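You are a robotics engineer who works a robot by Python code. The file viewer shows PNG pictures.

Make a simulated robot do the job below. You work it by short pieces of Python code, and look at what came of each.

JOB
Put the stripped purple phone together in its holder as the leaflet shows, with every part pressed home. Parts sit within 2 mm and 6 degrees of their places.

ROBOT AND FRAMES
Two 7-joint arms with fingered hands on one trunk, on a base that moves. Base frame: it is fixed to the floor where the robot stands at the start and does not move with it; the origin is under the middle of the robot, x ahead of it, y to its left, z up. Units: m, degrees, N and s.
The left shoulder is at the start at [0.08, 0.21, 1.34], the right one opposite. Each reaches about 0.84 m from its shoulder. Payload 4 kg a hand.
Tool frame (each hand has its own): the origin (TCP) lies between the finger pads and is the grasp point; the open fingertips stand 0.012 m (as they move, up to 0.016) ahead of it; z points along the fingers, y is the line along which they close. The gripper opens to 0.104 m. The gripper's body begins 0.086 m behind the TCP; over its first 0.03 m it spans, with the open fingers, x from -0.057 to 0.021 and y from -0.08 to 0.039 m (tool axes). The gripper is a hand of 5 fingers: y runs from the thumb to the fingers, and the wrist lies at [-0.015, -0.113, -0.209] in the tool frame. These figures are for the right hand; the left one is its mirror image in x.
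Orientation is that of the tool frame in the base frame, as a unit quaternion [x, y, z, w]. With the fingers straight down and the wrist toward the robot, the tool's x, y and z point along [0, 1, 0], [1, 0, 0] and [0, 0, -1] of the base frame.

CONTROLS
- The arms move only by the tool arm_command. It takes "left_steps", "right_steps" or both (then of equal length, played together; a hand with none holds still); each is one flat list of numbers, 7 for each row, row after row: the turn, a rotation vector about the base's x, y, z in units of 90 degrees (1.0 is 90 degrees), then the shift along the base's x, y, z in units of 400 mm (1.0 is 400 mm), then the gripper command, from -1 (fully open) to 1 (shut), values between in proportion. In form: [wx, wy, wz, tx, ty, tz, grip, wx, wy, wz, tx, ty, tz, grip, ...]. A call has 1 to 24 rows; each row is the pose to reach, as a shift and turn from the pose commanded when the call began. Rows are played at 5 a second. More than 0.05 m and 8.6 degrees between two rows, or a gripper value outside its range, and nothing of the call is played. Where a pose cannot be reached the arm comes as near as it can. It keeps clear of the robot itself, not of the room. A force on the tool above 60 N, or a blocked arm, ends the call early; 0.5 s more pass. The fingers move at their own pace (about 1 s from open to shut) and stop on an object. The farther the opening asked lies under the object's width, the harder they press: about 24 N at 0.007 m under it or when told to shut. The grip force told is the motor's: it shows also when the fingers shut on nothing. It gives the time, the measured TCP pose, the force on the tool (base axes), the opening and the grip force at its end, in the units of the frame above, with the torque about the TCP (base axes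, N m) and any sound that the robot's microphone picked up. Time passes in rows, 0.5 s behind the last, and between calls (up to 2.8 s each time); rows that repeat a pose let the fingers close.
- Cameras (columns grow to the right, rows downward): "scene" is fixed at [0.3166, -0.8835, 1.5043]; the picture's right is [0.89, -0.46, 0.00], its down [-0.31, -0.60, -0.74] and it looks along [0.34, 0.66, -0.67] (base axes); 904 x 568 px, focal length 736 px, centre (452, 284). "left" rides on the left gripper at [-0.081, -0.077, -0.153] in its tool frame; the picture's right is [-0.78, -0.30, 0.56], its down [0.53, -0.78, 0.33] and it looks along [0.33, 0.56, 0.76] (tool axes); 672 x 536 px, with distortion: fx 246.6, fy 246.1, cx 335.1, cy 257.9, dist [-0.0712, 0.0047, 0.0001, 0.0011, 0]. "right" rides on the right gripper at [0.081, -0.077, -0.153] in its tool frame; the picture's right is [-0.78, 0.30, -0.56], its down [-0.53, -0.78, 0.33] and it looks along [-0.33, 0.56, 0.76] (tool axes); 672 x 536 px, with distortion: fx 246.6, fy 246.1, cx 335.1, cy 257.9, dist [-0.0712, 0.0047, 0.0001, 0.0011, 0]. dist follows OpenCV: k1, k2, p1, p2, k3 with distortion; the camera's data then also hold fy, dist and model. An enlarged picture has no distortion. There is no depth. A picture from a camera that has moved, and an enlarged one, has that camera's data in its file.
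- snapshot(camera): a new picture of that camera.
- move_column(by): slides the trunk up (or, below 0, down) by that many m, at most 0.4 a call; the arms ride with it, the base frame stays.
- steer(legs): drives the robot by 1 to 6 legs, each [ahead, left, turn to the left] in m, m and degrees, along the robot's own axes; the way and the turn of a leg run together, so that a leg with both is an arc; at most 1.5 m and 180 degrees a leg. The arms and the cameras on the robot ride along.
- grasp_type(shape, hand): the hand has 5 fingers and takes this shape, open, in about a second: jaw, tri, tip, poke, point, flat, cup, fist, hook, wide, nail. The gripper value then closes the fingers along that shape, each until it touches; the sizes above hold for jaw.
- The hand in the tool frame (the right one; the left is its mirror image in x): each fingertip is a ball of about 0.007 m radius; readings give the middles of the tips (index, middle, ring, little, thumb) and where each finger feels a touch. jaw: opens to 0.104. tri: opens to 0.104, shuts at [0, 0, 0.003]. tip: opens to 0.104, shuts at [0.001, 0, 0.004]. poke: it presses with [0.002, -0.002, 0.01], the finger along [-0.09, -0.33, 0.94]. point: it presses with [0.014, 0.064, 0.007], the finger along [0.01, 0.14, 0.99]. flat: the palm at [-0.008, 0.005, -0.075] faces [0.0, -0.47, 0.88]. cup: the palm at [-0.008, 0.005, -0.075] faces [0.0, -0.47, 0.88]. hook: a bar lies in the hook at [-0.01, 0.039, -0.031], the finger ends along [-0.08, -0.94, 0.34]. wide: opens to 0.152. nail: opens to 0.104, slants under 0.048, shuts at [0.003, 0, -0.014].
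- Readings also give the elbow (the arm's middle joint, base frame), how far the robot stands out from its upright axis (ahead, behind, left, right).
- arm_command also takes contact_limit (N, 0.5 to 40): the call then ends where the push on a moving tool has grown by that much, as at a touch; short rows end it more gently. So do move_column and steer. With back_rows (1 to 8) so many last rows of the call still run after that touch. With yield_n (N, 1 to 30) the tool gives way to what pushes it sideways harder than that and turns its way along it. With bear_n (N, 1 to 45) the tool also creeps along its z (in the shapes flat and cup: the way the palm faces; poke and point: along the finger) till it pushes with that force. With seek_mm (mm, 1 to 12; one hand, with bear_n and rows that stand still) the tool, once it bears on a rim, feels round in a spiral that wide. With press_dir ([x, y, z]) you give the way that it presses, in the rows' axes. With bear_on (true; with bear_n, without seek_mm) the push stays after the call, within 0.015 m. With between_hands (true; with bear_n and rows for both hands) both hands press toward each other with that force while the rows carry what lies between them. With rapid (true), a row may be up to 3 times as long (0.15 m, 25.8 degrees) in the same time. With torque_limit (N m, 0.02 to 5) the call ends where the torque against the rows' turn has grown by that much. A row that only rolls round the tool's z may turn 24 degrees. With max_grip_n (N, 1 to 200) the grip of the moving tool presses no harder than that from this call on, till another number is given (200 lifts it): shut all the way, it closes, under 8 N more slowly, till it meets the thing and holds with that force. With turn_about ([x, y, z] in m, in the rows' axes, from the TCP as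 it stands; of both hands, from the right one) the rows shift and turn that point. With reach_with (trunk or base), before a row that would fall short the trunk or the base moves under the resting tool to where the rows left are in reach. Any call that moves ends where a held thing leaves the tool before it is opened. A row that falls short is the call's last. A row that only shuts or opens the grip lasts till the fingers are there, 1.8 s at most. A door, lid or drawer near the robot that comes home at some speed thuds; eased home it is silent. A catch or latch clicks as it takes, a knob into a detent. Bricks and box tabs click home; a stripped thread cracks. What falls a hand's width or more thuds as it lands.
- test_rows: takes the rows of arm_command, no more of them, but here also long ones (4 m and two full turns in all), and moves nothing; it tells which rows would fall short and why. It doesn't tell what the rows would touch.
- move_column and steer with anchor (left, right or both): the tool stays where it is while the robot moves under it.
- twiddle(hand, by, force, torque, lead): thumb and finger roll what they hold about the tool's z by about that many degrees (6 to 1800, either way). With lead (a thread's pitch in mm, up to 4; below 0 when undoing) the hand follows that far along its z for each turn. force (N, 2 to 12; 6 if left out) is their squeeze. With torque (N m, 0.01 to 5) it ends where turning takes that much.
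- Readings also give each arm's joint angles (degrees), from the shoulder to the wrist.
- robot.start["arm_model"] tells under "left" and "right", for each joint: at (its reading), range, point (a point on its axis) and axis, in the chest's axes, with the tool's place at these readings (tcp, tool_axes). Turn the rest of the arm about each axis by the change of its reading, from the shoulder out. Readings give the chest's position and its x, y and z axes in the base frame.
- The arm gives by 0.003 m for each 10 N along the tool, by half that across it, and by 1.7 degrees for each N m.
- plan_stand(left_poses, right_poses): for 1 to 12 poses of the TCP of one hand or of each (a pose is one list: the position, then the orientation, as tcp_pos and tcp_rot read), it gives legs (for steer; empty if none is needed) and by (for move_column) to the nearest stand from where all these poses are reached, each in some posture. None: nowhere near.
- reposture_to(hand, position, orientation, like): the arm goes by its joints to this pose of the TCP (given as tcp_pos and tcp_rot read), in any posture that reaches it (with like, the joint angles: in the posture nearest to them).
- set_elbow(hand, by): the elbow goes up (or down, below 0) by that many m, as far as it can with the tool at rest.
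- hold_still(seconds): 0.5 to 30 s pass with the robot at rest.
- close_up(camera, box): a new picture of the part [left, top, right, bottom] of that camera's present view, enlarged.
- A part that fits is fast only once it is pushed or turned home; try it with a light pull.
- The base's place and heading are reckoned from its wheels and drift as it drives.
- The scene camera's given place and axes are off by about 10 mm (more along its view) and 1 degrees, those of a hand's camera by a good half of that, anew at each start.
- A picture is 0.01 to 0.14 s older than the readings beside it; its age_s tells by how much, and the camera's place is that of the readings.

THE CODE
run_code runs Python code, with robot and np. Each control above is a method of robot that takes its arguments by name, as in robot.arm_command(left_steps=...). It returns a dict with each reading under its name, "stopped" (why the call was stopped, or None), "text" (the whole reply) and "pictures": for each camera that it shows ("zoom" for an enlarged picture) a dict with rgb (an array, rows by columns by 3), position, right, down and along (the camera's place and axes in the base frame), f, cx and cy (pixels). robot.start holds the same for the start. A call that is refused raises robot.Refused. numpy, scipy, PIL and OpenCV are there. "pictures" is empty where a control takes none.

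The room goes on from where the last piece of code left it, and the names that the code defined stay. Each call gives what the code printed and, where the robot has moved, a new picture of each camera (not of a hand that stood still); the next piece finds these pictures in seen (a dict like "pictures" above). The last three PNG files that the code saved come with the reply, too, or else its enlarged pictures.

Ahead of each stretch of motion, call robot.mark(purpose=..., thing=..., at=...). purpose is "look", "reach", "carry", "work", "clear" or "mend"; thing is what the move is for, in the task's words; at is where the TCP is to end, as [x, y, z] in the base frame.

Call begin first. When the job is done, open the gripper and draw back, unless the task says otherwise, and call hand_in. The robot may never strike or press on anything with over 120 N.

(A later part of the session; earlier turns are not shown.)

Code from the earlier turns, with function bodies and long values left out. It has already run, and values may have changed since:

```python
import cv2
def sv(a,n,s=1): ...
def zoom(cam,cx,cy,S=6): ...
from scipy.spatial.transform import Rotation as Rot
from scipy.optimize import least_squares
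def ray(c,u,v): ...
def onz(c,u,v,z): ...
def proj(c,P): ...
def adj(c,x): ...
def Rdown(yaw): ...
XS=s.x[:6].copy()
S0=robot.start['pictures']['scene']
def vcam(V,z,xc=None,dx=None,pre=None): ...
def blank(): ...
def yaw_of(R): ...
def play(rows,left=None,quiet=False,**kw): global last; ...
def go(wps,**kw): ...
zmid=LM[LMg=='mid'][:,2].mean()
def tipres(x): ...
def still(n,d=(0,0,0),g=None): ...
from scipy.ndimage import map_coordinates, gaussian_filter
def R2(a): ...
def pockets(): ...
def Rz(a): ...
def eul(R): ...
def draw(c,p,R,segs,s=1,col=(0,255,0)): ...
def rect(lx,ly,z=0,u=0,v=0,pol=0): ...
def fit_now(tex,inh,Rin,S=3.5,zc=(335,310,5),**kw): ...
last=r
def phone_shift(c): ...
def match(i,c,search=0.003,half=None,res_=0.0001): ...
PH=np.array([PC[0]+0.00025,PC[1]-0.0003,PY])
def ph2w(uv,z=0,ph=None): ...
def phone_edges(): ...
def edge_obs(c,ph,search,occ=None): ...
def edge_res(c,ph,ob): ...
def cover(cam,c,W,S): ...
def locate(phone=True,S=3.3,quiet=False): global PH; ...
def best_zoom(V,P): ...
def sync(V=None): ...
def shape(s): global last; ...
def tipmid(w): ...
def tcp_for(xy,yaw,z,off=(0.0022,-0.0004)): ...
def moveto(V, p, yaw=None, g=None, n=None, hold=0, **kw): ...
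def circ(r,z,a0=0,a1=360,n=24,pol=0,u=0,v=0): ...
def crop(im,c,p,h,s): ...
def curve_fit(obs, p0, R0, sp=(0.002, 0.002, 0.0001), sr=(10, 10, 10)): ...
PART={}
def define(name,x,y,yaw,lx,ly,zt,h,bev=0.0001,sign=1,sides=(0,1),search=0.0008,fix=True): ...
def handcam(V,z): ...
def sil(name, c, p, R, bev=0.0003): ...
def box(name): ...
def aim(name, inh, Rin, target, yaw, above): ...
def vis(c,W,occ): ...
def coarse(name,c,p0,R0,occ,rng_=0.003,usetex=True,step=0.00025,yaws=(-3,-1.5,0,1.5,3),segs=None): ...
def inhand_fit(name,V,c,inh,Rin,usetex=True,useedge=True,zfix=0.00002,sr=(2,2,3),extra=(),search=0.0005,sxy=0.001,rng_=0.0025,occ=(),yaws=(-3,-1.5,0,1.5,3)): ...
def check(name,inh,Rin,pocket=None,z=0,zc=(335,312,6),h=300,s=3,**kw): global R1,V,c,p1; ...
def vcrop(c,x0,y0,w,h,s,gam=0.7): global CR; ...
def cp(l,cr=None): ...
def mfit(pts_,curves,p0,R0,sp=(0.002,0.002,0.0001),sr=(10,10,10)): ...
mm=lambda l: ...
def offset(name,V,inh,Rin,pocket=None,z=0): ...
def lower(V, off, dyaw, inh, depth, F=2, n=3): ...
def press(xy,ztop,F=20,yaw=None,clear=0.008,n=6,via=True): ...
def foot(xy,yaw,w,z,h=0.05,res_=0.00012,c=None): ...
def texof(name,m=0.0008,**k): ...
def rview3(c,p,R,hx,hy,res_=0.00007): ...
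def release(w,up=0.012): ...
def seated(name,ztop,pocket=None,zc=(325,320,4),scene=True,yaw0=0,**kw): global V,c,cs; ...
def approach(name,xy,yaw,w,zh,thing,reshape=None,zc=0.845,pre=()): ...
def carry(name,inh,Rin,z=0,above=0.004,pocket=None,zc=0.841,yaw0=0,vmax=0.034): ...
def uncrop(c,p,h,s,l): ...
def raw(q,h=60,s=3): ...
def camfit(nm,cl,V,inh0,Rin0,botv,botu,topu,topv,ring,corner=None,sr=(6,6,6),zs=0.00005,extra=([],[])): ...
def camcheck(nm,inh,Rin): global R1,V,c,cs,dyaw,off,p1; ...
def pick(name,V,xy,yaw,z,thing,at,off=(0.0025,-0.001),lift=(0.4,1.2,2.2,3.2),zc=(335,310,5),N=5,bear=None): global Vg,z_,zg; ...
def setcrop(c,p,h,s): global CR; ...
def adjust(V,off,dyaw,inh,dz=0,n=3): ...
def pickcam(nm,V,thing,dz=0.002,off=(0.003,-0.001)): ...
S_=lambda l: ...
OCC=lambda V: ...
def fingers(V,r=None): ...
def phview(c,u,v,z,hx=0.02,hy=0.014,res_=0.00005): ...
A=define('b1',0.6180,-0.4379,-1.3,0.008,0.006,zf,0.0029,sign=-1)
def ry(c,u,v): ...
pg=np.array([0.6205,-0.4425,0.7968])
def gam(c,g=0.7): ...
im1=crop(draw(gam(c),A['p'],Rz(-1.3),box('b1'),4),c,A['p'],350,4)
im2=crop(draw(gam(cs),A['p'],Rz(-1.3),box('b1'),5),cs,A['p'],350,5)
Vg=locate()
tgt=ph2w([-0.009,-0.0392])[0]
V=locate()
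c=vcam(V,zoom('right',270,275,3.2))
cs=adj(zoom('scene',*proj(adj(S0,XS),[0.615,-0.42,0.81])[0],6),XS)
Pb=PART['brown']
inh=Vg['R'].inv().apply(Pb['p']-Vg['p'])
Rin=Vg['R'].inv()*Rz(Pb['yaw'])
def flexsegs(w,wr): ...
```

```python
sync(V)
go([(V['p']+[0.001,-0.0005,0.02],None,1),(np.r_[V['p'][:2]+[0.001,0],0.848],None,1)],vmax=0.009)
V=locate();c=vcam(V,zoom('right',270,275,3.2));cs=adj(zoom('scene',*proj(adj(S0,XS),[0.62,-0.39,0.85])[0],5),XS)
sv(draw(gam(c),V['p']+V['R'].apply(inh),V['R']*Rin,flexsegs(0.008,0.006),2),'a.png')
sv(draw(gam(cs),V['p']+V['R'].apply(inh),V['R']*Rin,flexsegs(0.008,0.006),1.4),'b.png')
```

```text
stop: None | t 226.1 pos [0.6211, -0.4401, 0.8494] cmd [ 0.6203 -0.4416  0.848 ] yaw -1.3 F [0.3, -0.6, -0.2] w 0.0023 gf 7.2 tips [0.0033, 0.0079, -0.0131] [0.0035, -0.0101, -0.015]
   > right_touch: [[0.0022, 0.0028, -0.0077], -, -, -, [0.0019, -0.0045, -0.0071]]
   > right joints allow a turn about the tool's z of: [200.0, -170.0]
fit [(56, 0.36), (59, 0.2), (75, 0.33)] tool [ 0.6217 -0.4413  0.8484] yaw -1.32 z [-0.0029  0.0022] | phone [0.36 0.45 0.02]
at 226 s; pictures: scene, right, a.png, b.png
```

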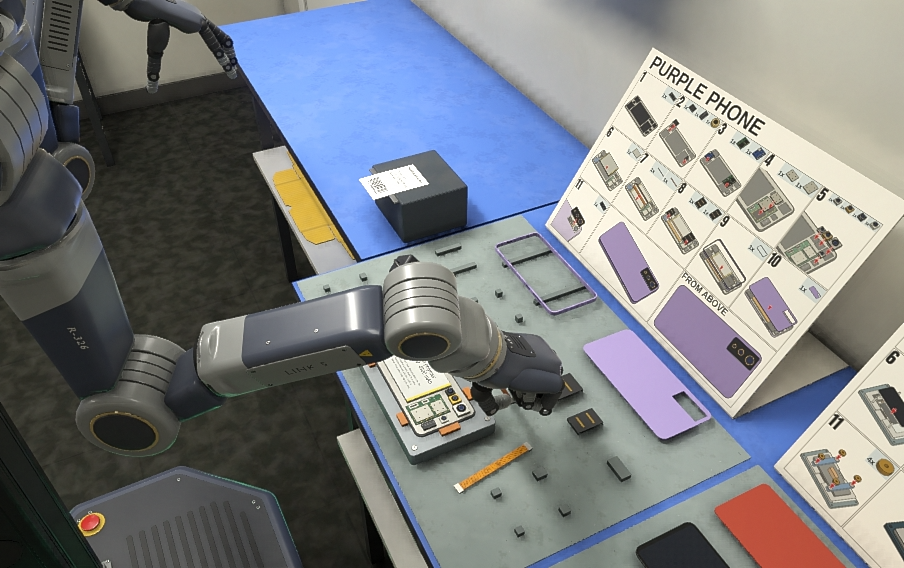

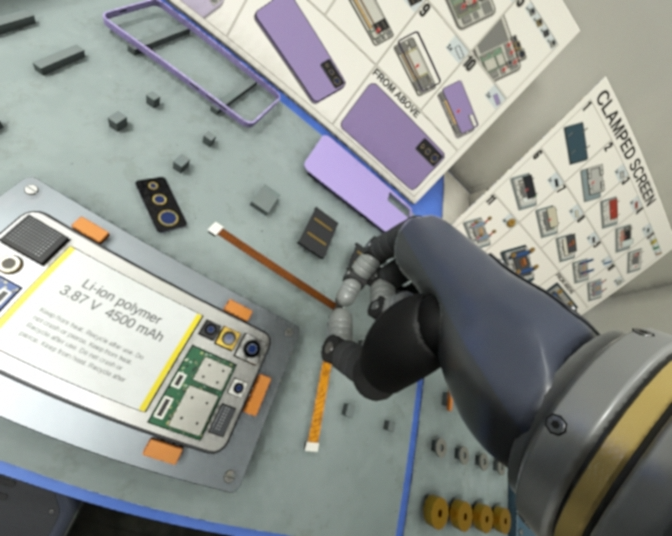

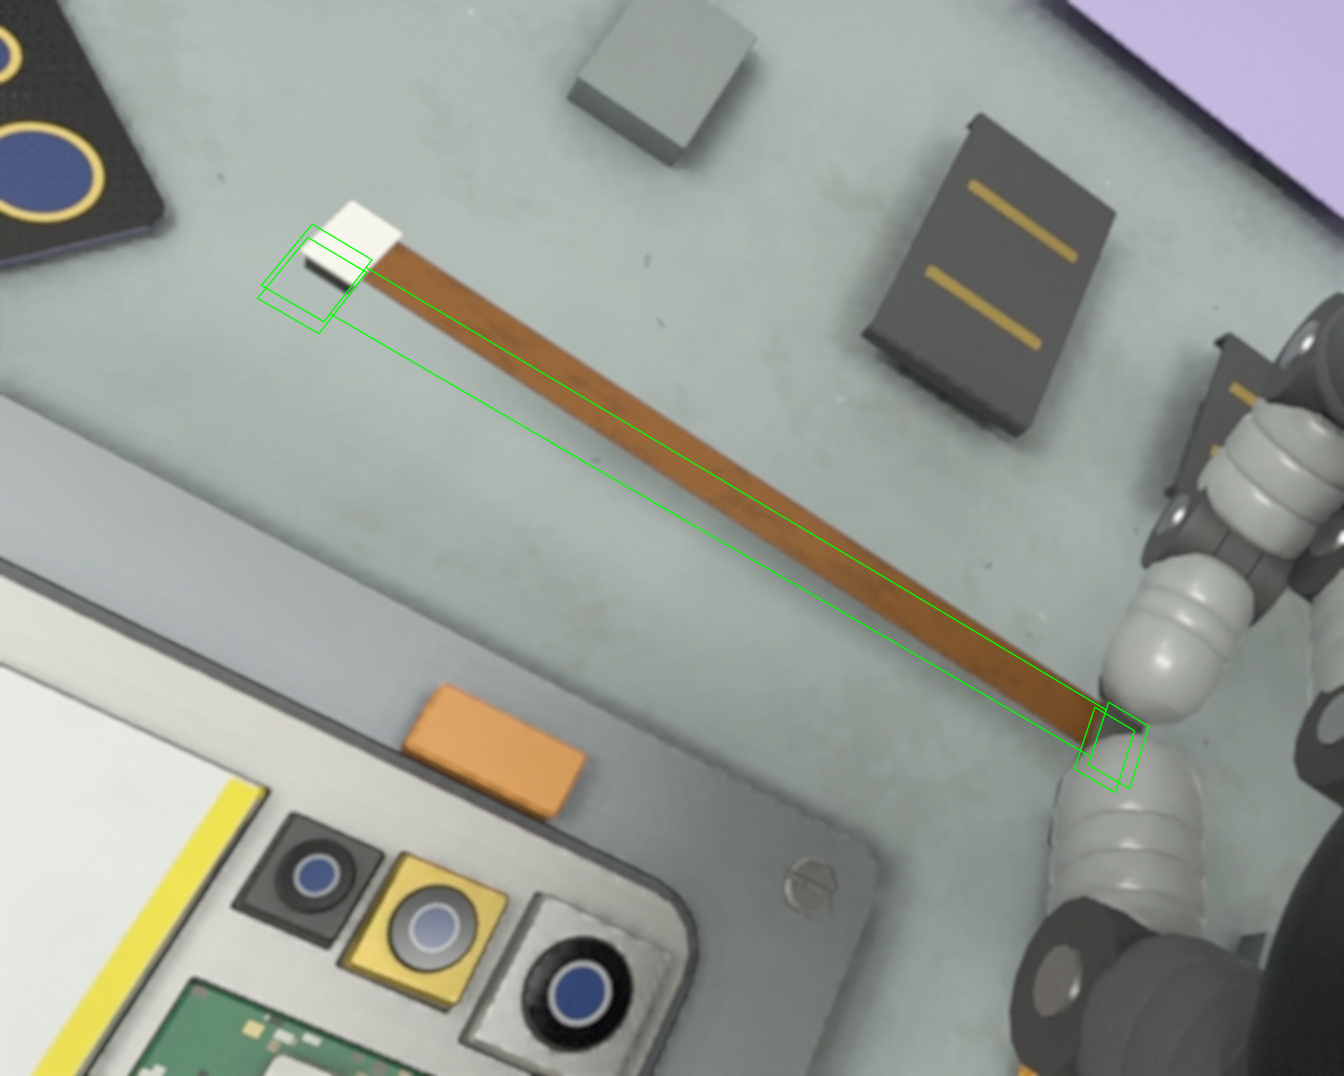

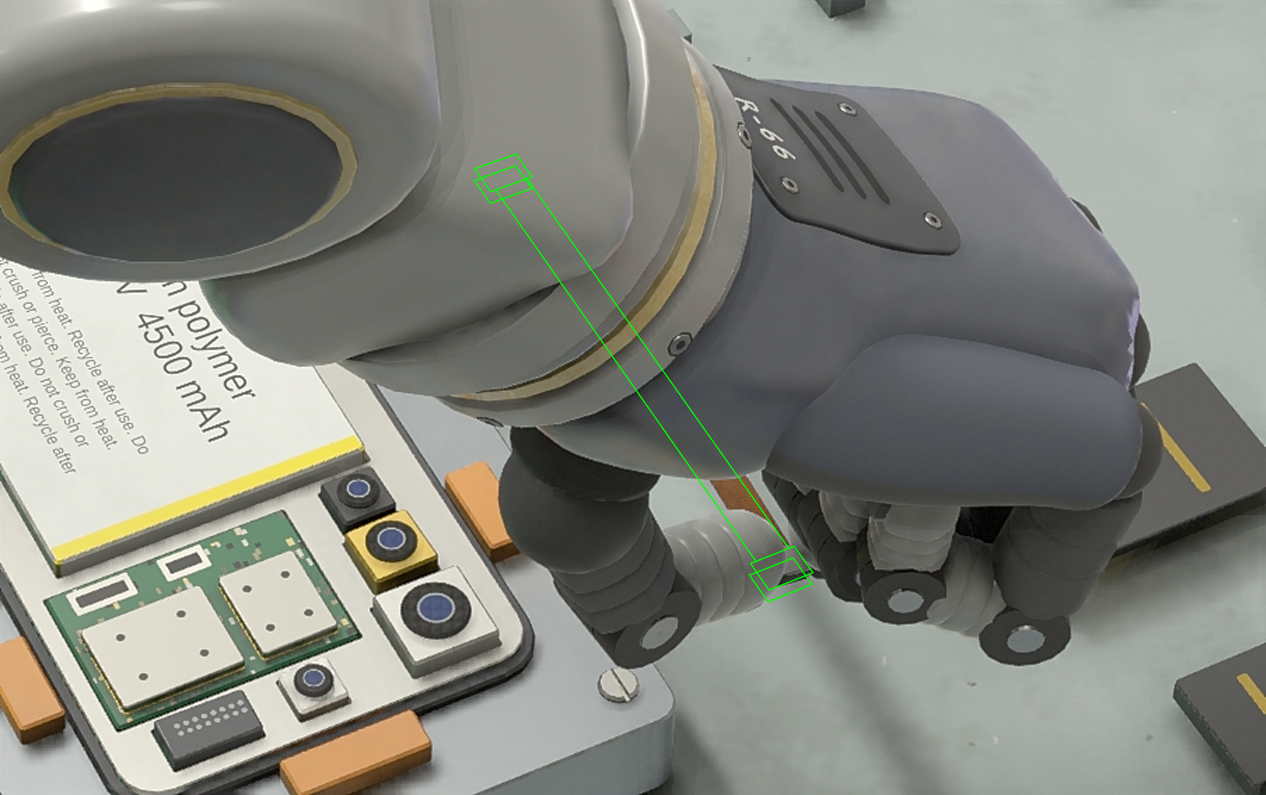

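```python
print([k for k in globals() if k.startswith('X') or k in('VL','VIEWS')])
cl=robot.snapshot(camera='left')['pictures']['left']
u=proj(cl,[0.62,-0.38,0.84])[0];print(u,cl['position'])
zl=zoom('left',u[0],u[1],6)
sv(np.hstack([cl['rgb'],cv2.resize(zl['rgb'],(670,536))]),'a.png')
c6=vcam(V,zoom('right',225,232,6));sv(cv2.resize(c6['rgb'],None,fx=2,fy=2,interpolation=cv2.INTER_CUBIC),'b.png')
```

```text
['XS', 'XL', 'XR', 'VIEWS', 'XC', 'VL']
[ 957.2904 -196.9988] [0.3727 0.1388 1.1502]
at 226 s; pictures: a.png, b.png
```

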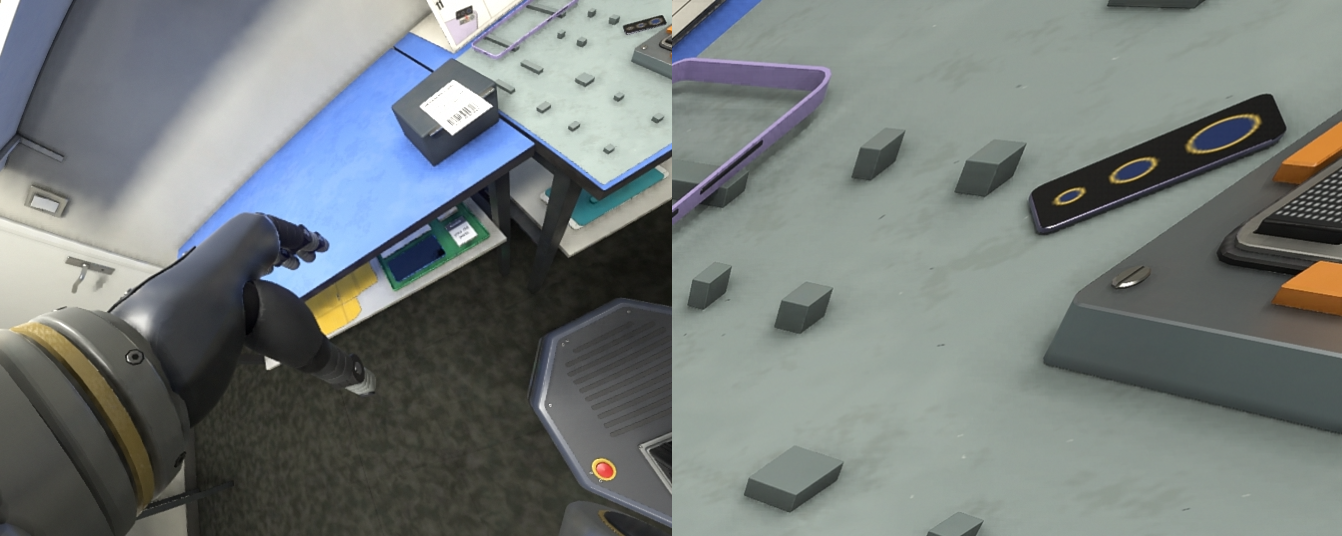

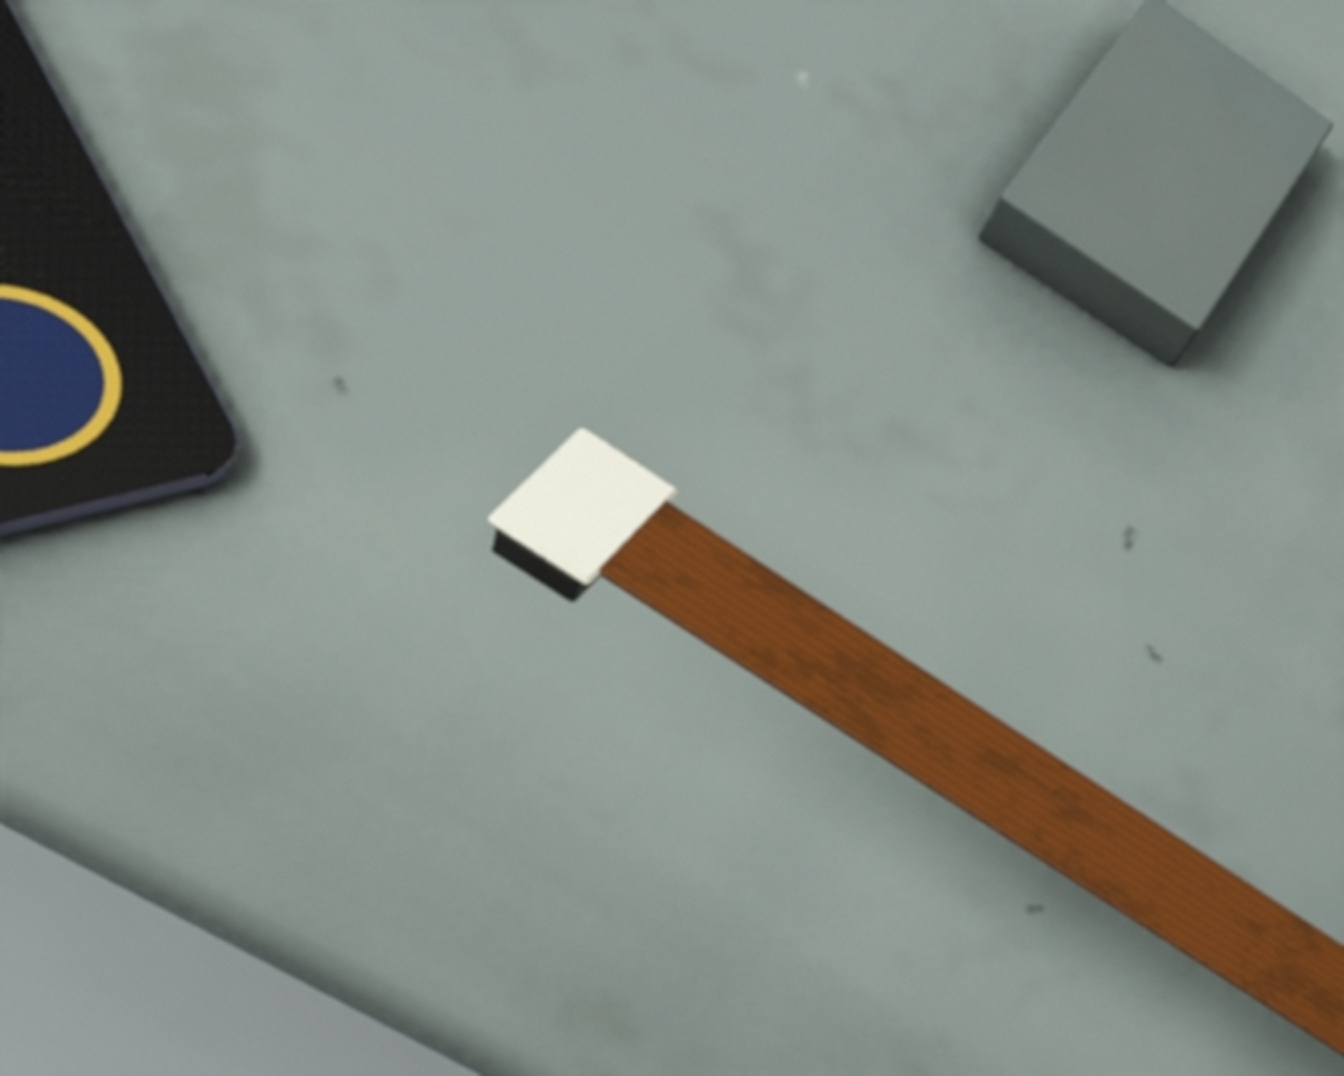

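```python
def quad(c,px,sr=10):
    # refine a bright quadrilateral's edges
    G=cv2.GaussianBlur(c['rgb'][...,2].astype(np.float32),(0,0),0.6);px=np.array(px,float);L=[];ce=px.mean(0)
    for k in range(4):
        a,b=px[k],px[(k+1)%4];t=(b-a)/np.linalg.norm(b-a);n=np.array([-t[1],t[0]]);n*=np.sign(n@(a-ce));Q=[]
        for s in np.linspace(0.15,0.85,15):
            ds=np.linspace(-3.5,3.5,29);q=a+(b-a)*s+ds[:,None]*n;v=map_coordinates(G,q.T[::-1],order=1);g=-np.gradient(v);w=np.clip(g-0.5*g.max(),0,None);Q.append(q.T@w/w.sum())
        Q=np.array(Q);m=Q.mean(0);d=np.linalg.svd(Q-m)[2][0];L.append((m,d))
    return np.array([L[k-1][0]+L[k-1][1]*np.linalg.solve(np.c_[L[k-1][1],-L[k][1]],L[k][0]-L[k-1][0])[0] for k in range(4)])
def plugfit(c,px,p0,w=0.008,l=0.006,sp=0.05,sr=20,yaw=0):
    Pm=np.array([[w/2,l/2,0],[w/2,-l/2,0],[-w/2,-l/2,0],[-w/2,l/2,0]])
    f=lambda x:np.r_[(proj(c,p0+x[:3]+(Rz(yaw)*Rot.from_rotvec(x[3:])).apply(Pm))-px).ravel()/0.3,x[:3]/sp,x[3:]/np.radians(sr)]
    s=least_squares(f,np.zeros(6),x_scale=[1e-3]*3+[0.1]*3);J=s.jac;print('sd',np.round(np.sqrt(np.diag(np.linalg.inv(J.T@J)))*([1000]*3+[57]*3),1),'res',np.round(s.fun[:8]*0.3,2))
    return p0+s.x[:3],Rz(yaw)*Rot.from_rotvec(s.x[3:])
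q=quad(c6,(np.array([(582,427),(678,490),(585,588),(487,519)])-0.5)/2);print(q)
near=V['p']+V['R'].apply(inh+Rin.apply([0,-0.04825,0]));far0=V['p']+V['R'].apply(inh+Rin.apply([0,0.04825,0]))
pf,Rf=plugfit(c6,q,far0);print(near,pf,pf-near,np.linalg.norm(pf-near),Rf.as_euler('zyx',degrees=True))
o,d=ray(c6,*proj(c6,pf)[0])
for z in np.arange(0.80,0.865,0.01):
    p=o+d*(z-o[2])/d[2];print(np.round(z,3),p-near,np.linalg.norm(p-near))
blank()
```

```text
[[290.2773 212.6434]
 [337.7903 244.0927]
 [291.7352 291.9284]
 [241.823  259.708 ]]
sd [0.4 0.1 0.7 0.7 0.7 0.2] res [-0.15 -0.05  0.15  0.06 -0.13 -0.04  0.14  0.04]
[ 0.6197 -0.4376  0.8577] [ 0.6318 -0.3408  0.8472] [ 0.0121  0.0968 -0.0105] 0.09811509359073572 [-6.6924  0.1841 -5.5955]
0.8 [ 0.0363  0.1021 -0.0577] 0.12276949148046429
0.81 [ 0.0312  0.101  -0.0477] 0.11594846121783726
0.82 [ 0.0261  0.0999 -0.0377] 0.10986769314711047
0.83 [ 0.0209  0.0987 -0.0277] 0.10465629964040259
0.84 [ 0.0158  0.0976 -0.0177] 0.1004496830738983
0.85 [ 0.0107  0.0965 -0.0077] 0.09737814602436357
0.86 [0.0055 0.0954 0.0023] 0.09555121419902898
at 226 s; pictures: z.png
```

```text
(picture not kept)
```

```python
nin=np.array([0.0043,-0.0011,-0.0093]);fin=V['R'].inv().apply(pf-V['p'])
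t1=ph2w([-0.009,-0.0392])[0];t2=ph2w([-0.009,0.0571])[0]
dv=V['R'].apply(fin-nin);dy=np.degrees(np.arctan2((t2-t1)[1],(t2-t1)[0])-np.arctan2(dv[1],dv[0]));print(dy)
ty=yaw_of(V['R'])+dy;tp=np.r_[t1[:2]-Rdown(ty).apply(nin)[:2],0.8325];print(tp,ty)
sync(V)
go([(np.r_[tp[:2]+[0.01,-0.01],0.846],ty,1),(np.r_[tp[:2],0.840],None,1),(tp,None,1)],vmax=0.016)
V=locate();c6=vcam(V,zoom('right',225,232,6));c=vcam(V,zoom('right',335,305,6))
sv(cv2.resize(c6['rgb'],None,fx=1.6,fy=1.6,interpolation=cv2.INTER_CUBIC),'a.png')
pn=V['p']+V['R'].apply(nin)
sv(crop(draw(gam(c),pn,Rz(PH[2]),box('b1'),4),c,pn,450,4),'b.png')
```

```text
5.261843125298538
[ 0.5481 -0.3728  0.8325] 3.9393639849576125
stop: None | t 228.2 pos [0.5469, -0.3731, 0.8327] cmd [ 0.5481 -0.3728  0.8325] yaw 4.0 F [0.0, -0.3, -0.1] w 0.0027 gf 6.9 tips [0.0045, 0.007, -0.0144] [0.003, -0.0108, -0.015]
   > right_touch: [[0.0008, 0.0014, -0.008], -, -, -, [0.0021, -0.0055, -0.0078]]
   > right joints allow a turn about the tool's z of: [100.0, -80.0]
fit [(60, 0.55), (129, 0.34), (39, 0.73)] tool [ 0.5474 -0.3738  0.8328] yaw 3.90 z [-0.0028  0.0011] | phone [ 0.4   0.28 -0.04]
at 228 s; pictures: scene, right, a.png, b.png
```

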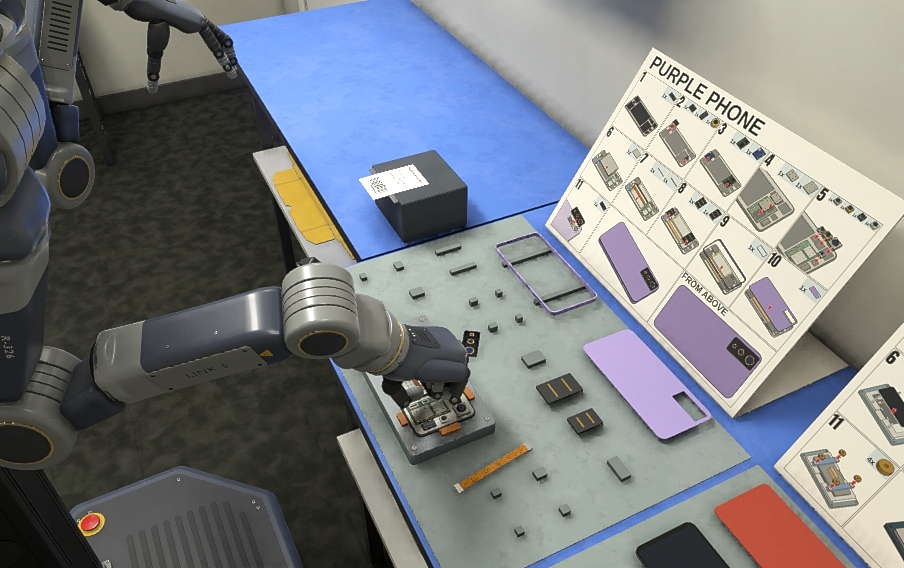

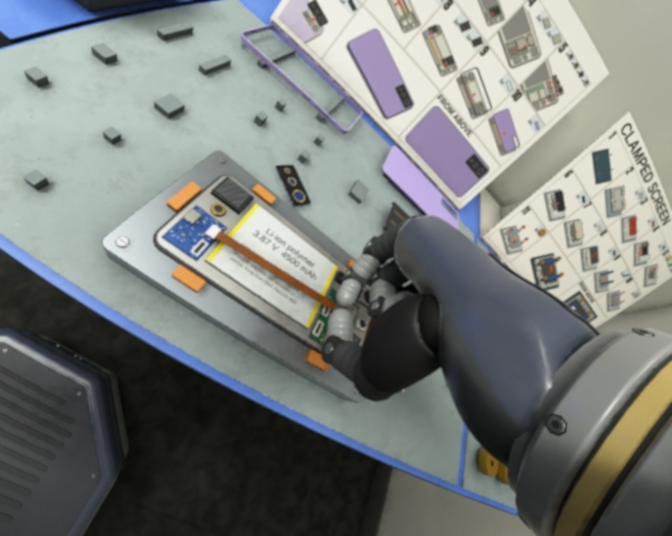

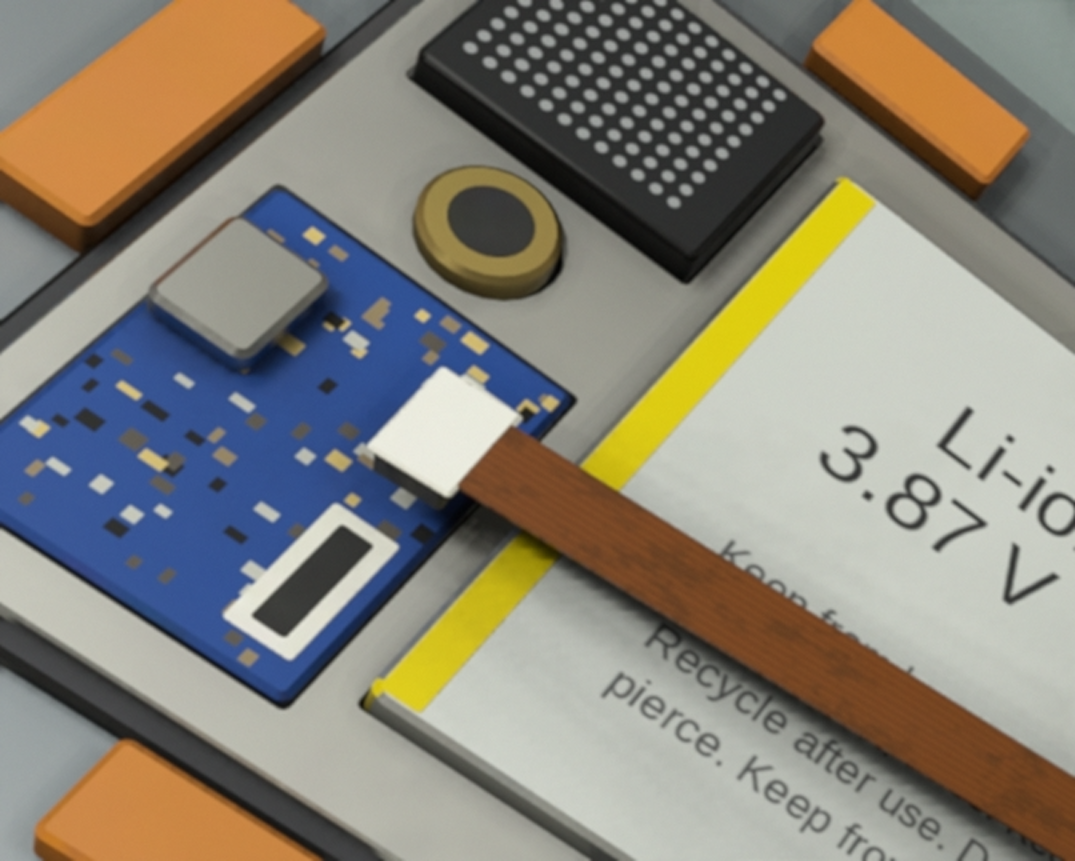

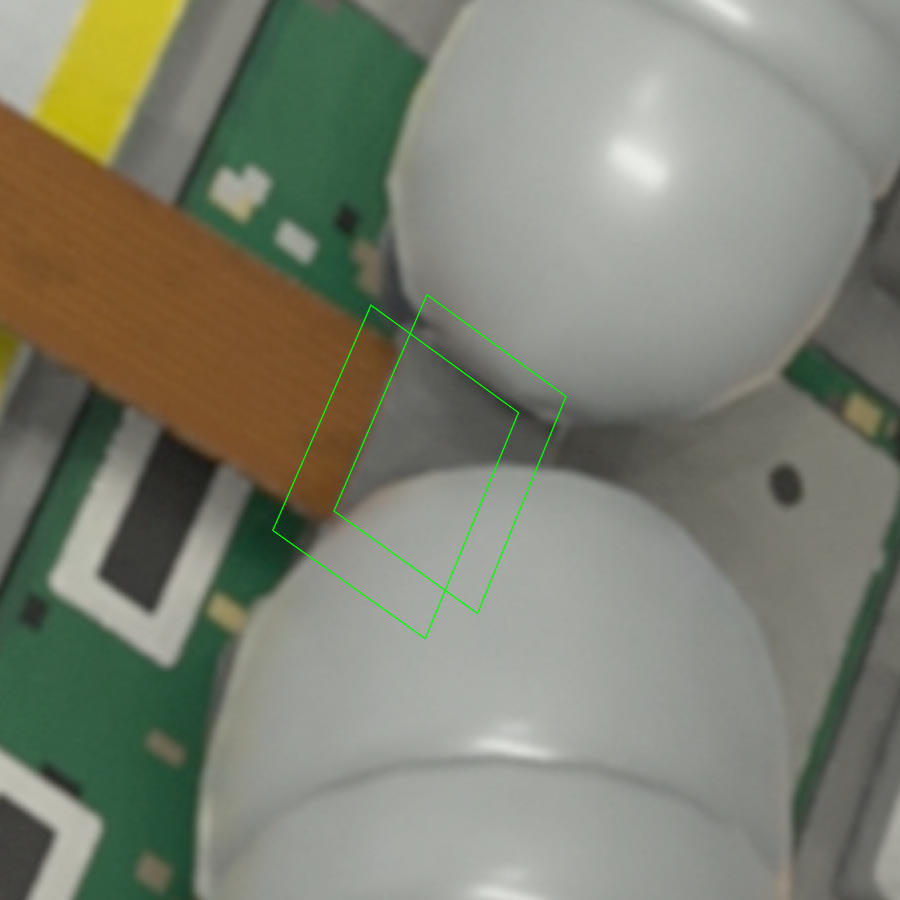

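```python
def w2ph(p): return np.r_[R2(PH[2]).T@(np.array(p[:2])-PH[:2]),p[2]-zmid]*1000
q=quad(c6,(np.array([(442,366),(521,418),(446,499),(367,446)])+0.5)/1.6-0.5)
pf,Rf=plugfit(c6,q,ph2w([-0.009,0.0571],0.006)[0],w=0.0079,l=0.0059);print(w2ph(pf),Rf.as_euler('zyx',degrees=True))
pf,Rf=plugfit(c6,q,ph2w([-0.009,0.0571],0.006)[0]);print(w2ph(pf),Rf.as_euler('zyx',degrees=True))
for z in (0.0036,0.005,0.007): print(w2ph(onz(c6,*proj(c6,pf)[0],zmid+z)))
nin=np.array([0.0043,-0.0022,-0.0093]);pn=V['p']+V['R'].apply(nin);print(w2ph(pn))
cs=adj(zoom('scene',*proj(adj(S0,XS),pn)[0],6),XS)
sv(np.hstack([crop(draw(gam(c),pn,Rz(PH[2]),box('b1'),4),c,pn,350,4),crop(draw(gam(cs),pn,Rz(PH[2]),box('b1'),5),cs,pn,350,5)]),'b.png')
```

```text
sd [0.3 0.1 0.7 0.9 0.9 0.2] res [-0.47  0.15  0.44 -0.12 -0.39  0.16  0.42 -0.19]
[-13.2123  56.2788   8.8104] [-0.8698 -6.8367 -5.7512]
sd [0.3 0.1 0.7 0.9 0.9 0.2] res [-0.48  0.15  0.45 -0.12 -0.4   0.16  0.42 -0.19]
[-12.0958  56.6694   6.4849] [-1.0269 -7.2727 -6.097 ]
[-10.7096  57.1536   3.6   ]
[-11.3823  56.9186   5.    ]
[-12.3433  56.5829   7.    ]
[-10.6848 -40.0839  17.2943]
at 228 s; pictures: b.png
```

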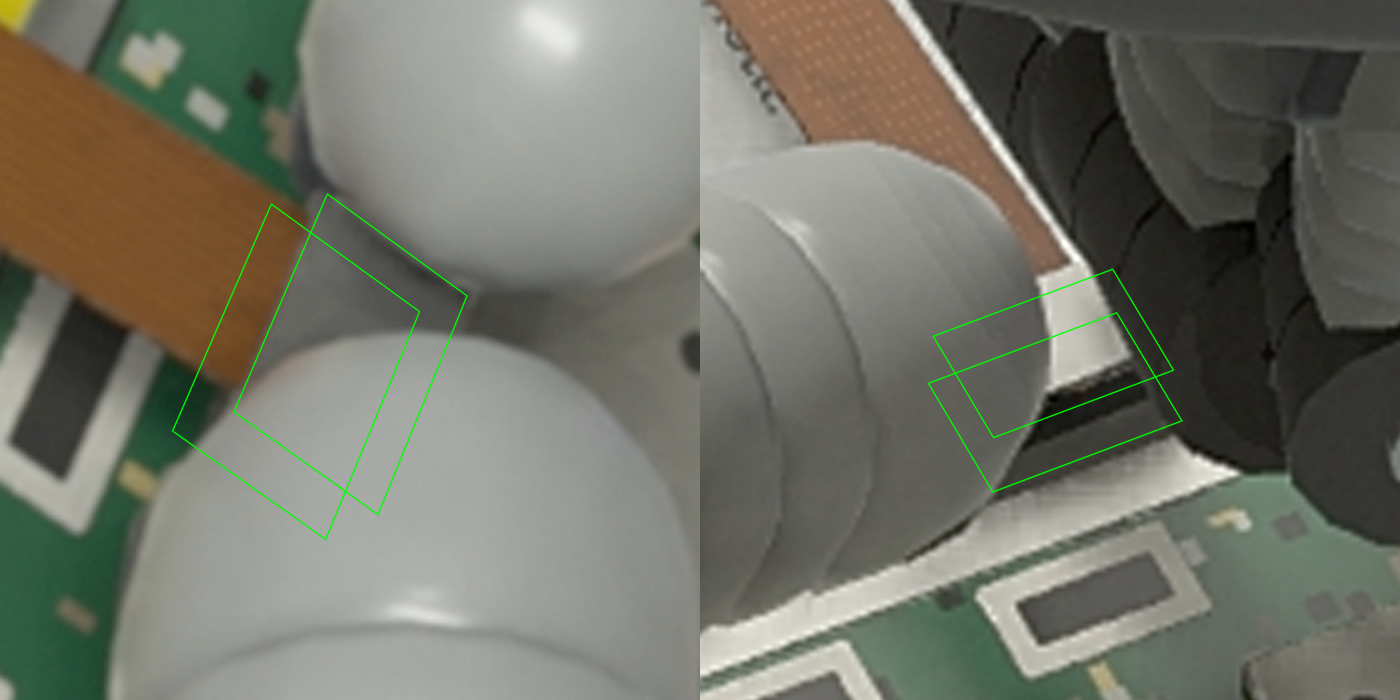

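```python
f=lambda x:np.r_[(proj(c,pn+x)-proj(c,pn))[0]*4-[-2,-6],(proj(cs,pn+x)-proj(cs,pn))[0]*5-[-27,-12]]
s=least_squares(f,np.zeros(3),x_scale=1e-3);print(s.x*1000,s.fun);pn2=pn+s.x;nin=V['R'].inv().apply(pn2-V['p']);print(w2ph(pn2),nin)
dn=np.array([-9,-39.2])-w2ph(pn2)[:2];df=np.array([-9,57.1])-np.array([-12.1,56.7]);dyw=-np.degrees((df[0]-dn[0])/96.5);print(dn,df,dyw)
d=np.r_[R2(PH[2])@np.array([dn[0],(dn[1]+df[1])/2])/1000,0]
adjust(V,-d,-dyw,nin,dz=-0.009,n=4)
V=locate();c6=vcam(V,zoom('right',225,232,6));c=vcam(V,zoom('right',335,305,6))
pn=V['p']+V['R'].apply(nin);print(w2ph(pn))
sv(draw(c6,ph2w([-0.009,0.0571],0.0036)[0],Rz(PH[2]),box('b1'),1.6),'a.png')
cs=adj(zoom('scene',*proj(adj(S0,XS),pn)[0],6),XS)
sv(np.hstack([crop(draw(gam(c),pn,Rz(PH[2]),box('b1'),4),c,pn,350,4),crop(draw(gam(cs),pn,Rz(PH[2]),box('b1'),5),cs,pn,350,5)]),'b.png')
```

```text
[-0.5339  0.5636  0.7981] [-3.4556  6.8212  7.6264 -6.6156]
[-11.2315 -39.5327  18.0924] [ 0.0049 -0.0027 -0.0101]
[2.2315 0.3327] [3.1 0.4] -0.515657967167174
stop: None | t 229.3 pos [0.5514, -0.3729, 0.8246] cmd [ 0.5496 -0.3735  0.8238] yaw 4.0 F [0.4, 0.0, 0.3] w 0.0027 gf 6.6 tips [0.0045, 0.007, -0.0144] [0.003, -0.0108, -0.015]
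   > right_touch: [[0.0013, 0.0016, -0.008], -, -, -, [0.002, -0.0062, -0.008]]
   > right joints allow a turn about the tool's z of: [110.0, -200.0]
fit [(54, 0.71), (101, 0.34), (36, 1.04)] tool [ 0.5508 -0.3734  0.8236] yaw 3.88 z [-0.002   0.0019] | phone [ 0.32  0.25 -0.  ]
[ -7.8638 -39.1088   8.9686]
at 229 s; pictures: scene, right, a.png, b.png
```

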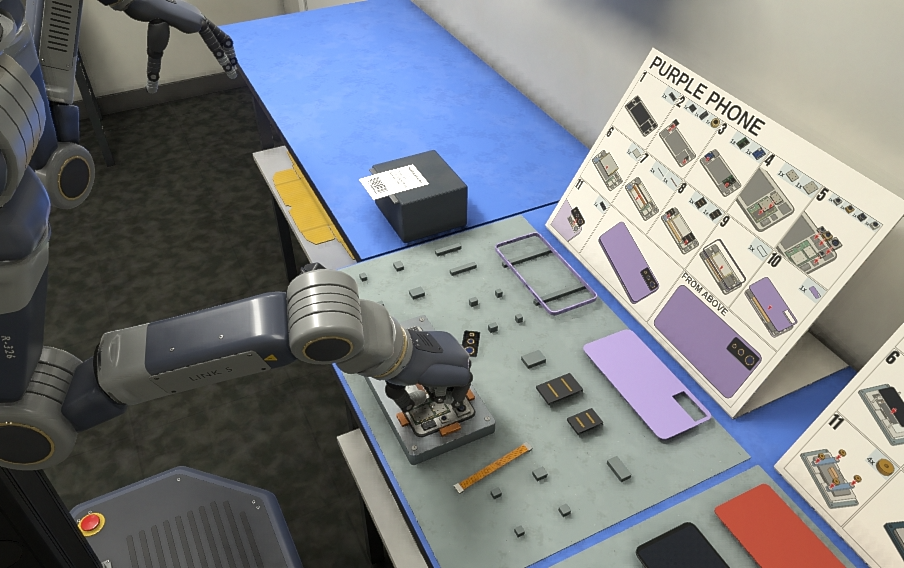

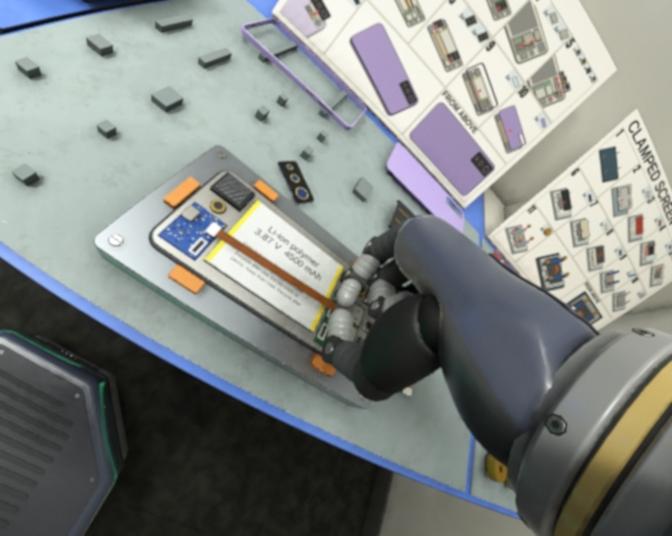

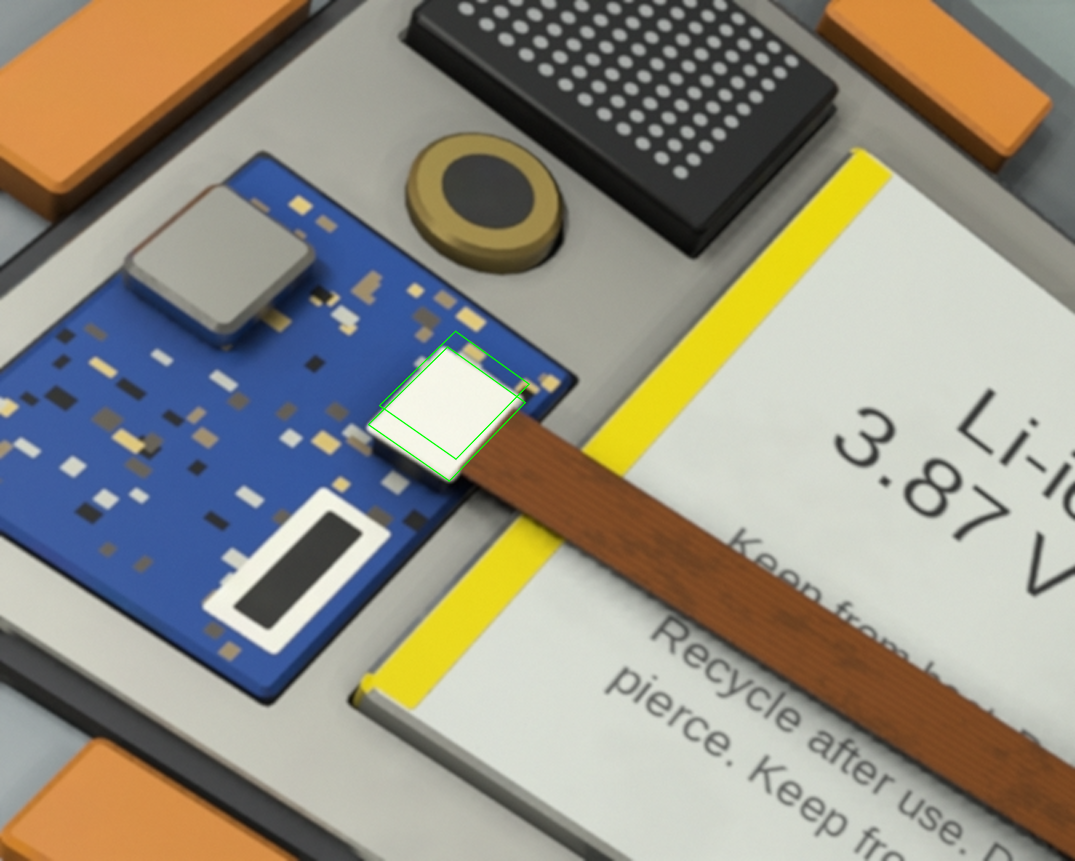

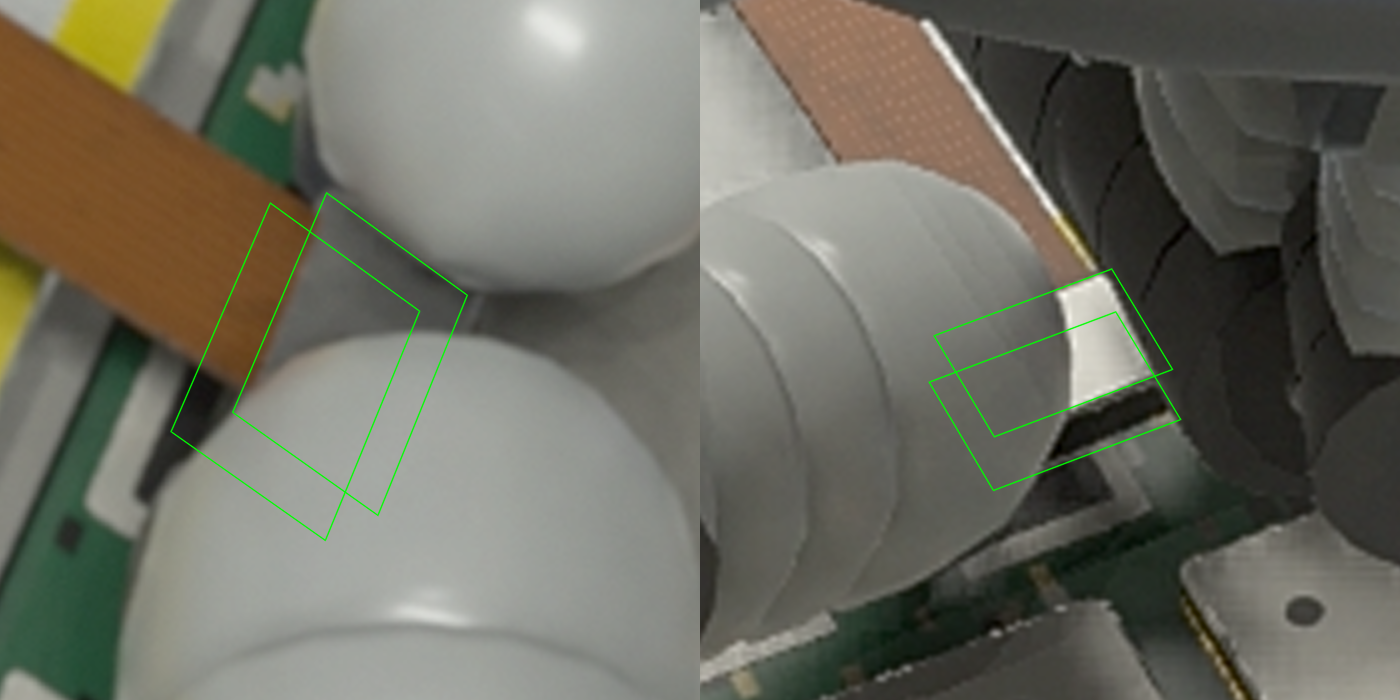

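```python
def farplug(c6,guess,w=0.008):
    q=quad(c6,guess);pf,Rf=plugfit(c6,q,ph2w([-0.009,0.0571],0.005)[0],w=w);print('pnp',w2ph(pf),np.round(Rf.as_euler('zyx',degrees=True),1))
    for z in (0.0036,0.0048): print(w2ph(onz(c6,*proj(c6,pf)[0],zmid+z)))
    return q,pf
q,pf=farplug(c6,(np.array([(446,346),(523,398),(449,481),(367,428)])+0.5)/1.6-0.5)
uf=w2ph(onz(c6,*proj(c6,pf)[0],zmid+0.0044))
dn=np.array([-9,-39.2])-w2ph(pn)[:2];df=np.array([-9,57.1])-uf[:2];dyw=-np.degrees((df[0]-dn[0])/96.5);print(dn,df,dyw)
d=np.r_[R2(PH[2])@np.array([dn[0],df[1]])/1000,0]
adjust(V,-d,-dyw,nin,dz=-0.0025,n=3)
V=locate();c6=vcam(V,zoom('right',225,232,6));c=vcam(V,zoom('right',335,305,6))
pn=V['p']+V['R'].apply(nin);print(w2ph(pn))
sv(draw(c6,ph2w([-0.009,0.0571],0.0036)[0],Rz(PH[2]),box('b1'),1.6),'a.png')
cs=adj(zoom('scene',*proj(adj(S0,XS),pn)[0],6),XS)
sv(np.hstack([crop(draw(gam(c),pn,Rz(PH[2]),box('b1'),4),c,pn,350,4),crop(draw(gam(cs),pn,Rz(PH[2]),box('b1'),5),cs,pn,350,5)]),'b.png')
```

```text
sd [0.3 0.1 0.7 1.  1.  0.3] res [-1.01  0.46  0.93 -0.41 -0.84  0.53  0.91 -0.57]
pnp [-8.4709 57.4943 -0.5277] [-1.2 -8.5 -2.3]
[-10.4896  56.7802   3.6   ]
[-11.0765  56.5726   4.8   ]
[-1.1362 -0.0912] [1.8808 0.4582] -1.79132560882948
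stop: None | t 230.3 pos [0.5476, -0.3721, 0.8209] cmd [ 0.5495 -0.3731  0.8211] yaw 1.8 F [0.1, -0.4, 0.7] w 0.0027 gf 7.0 tips [0.0045, 0.007, -0.0144] [0.003, -0.0108, -0.015]
   > right_touch: [[0.0008, 0.0021, -0.0082], -, -, -, [0.0021, -0.0062, -0.0085]]
   > right joints allow a turn about the tool's z of: [110.0, -210.0]
fit [(60, 0.85), (96, 0.31), (37, 0.95)] tool [ 0.5486 -0.3734  0.8213] yaw 1.87 z [-0.0051  0.0029] | phone [ 0.26  0.23 -0.06]
[ -9.699  -38.948    6.6478]
at 230 s; pictures: scene, a.png, b.png
```

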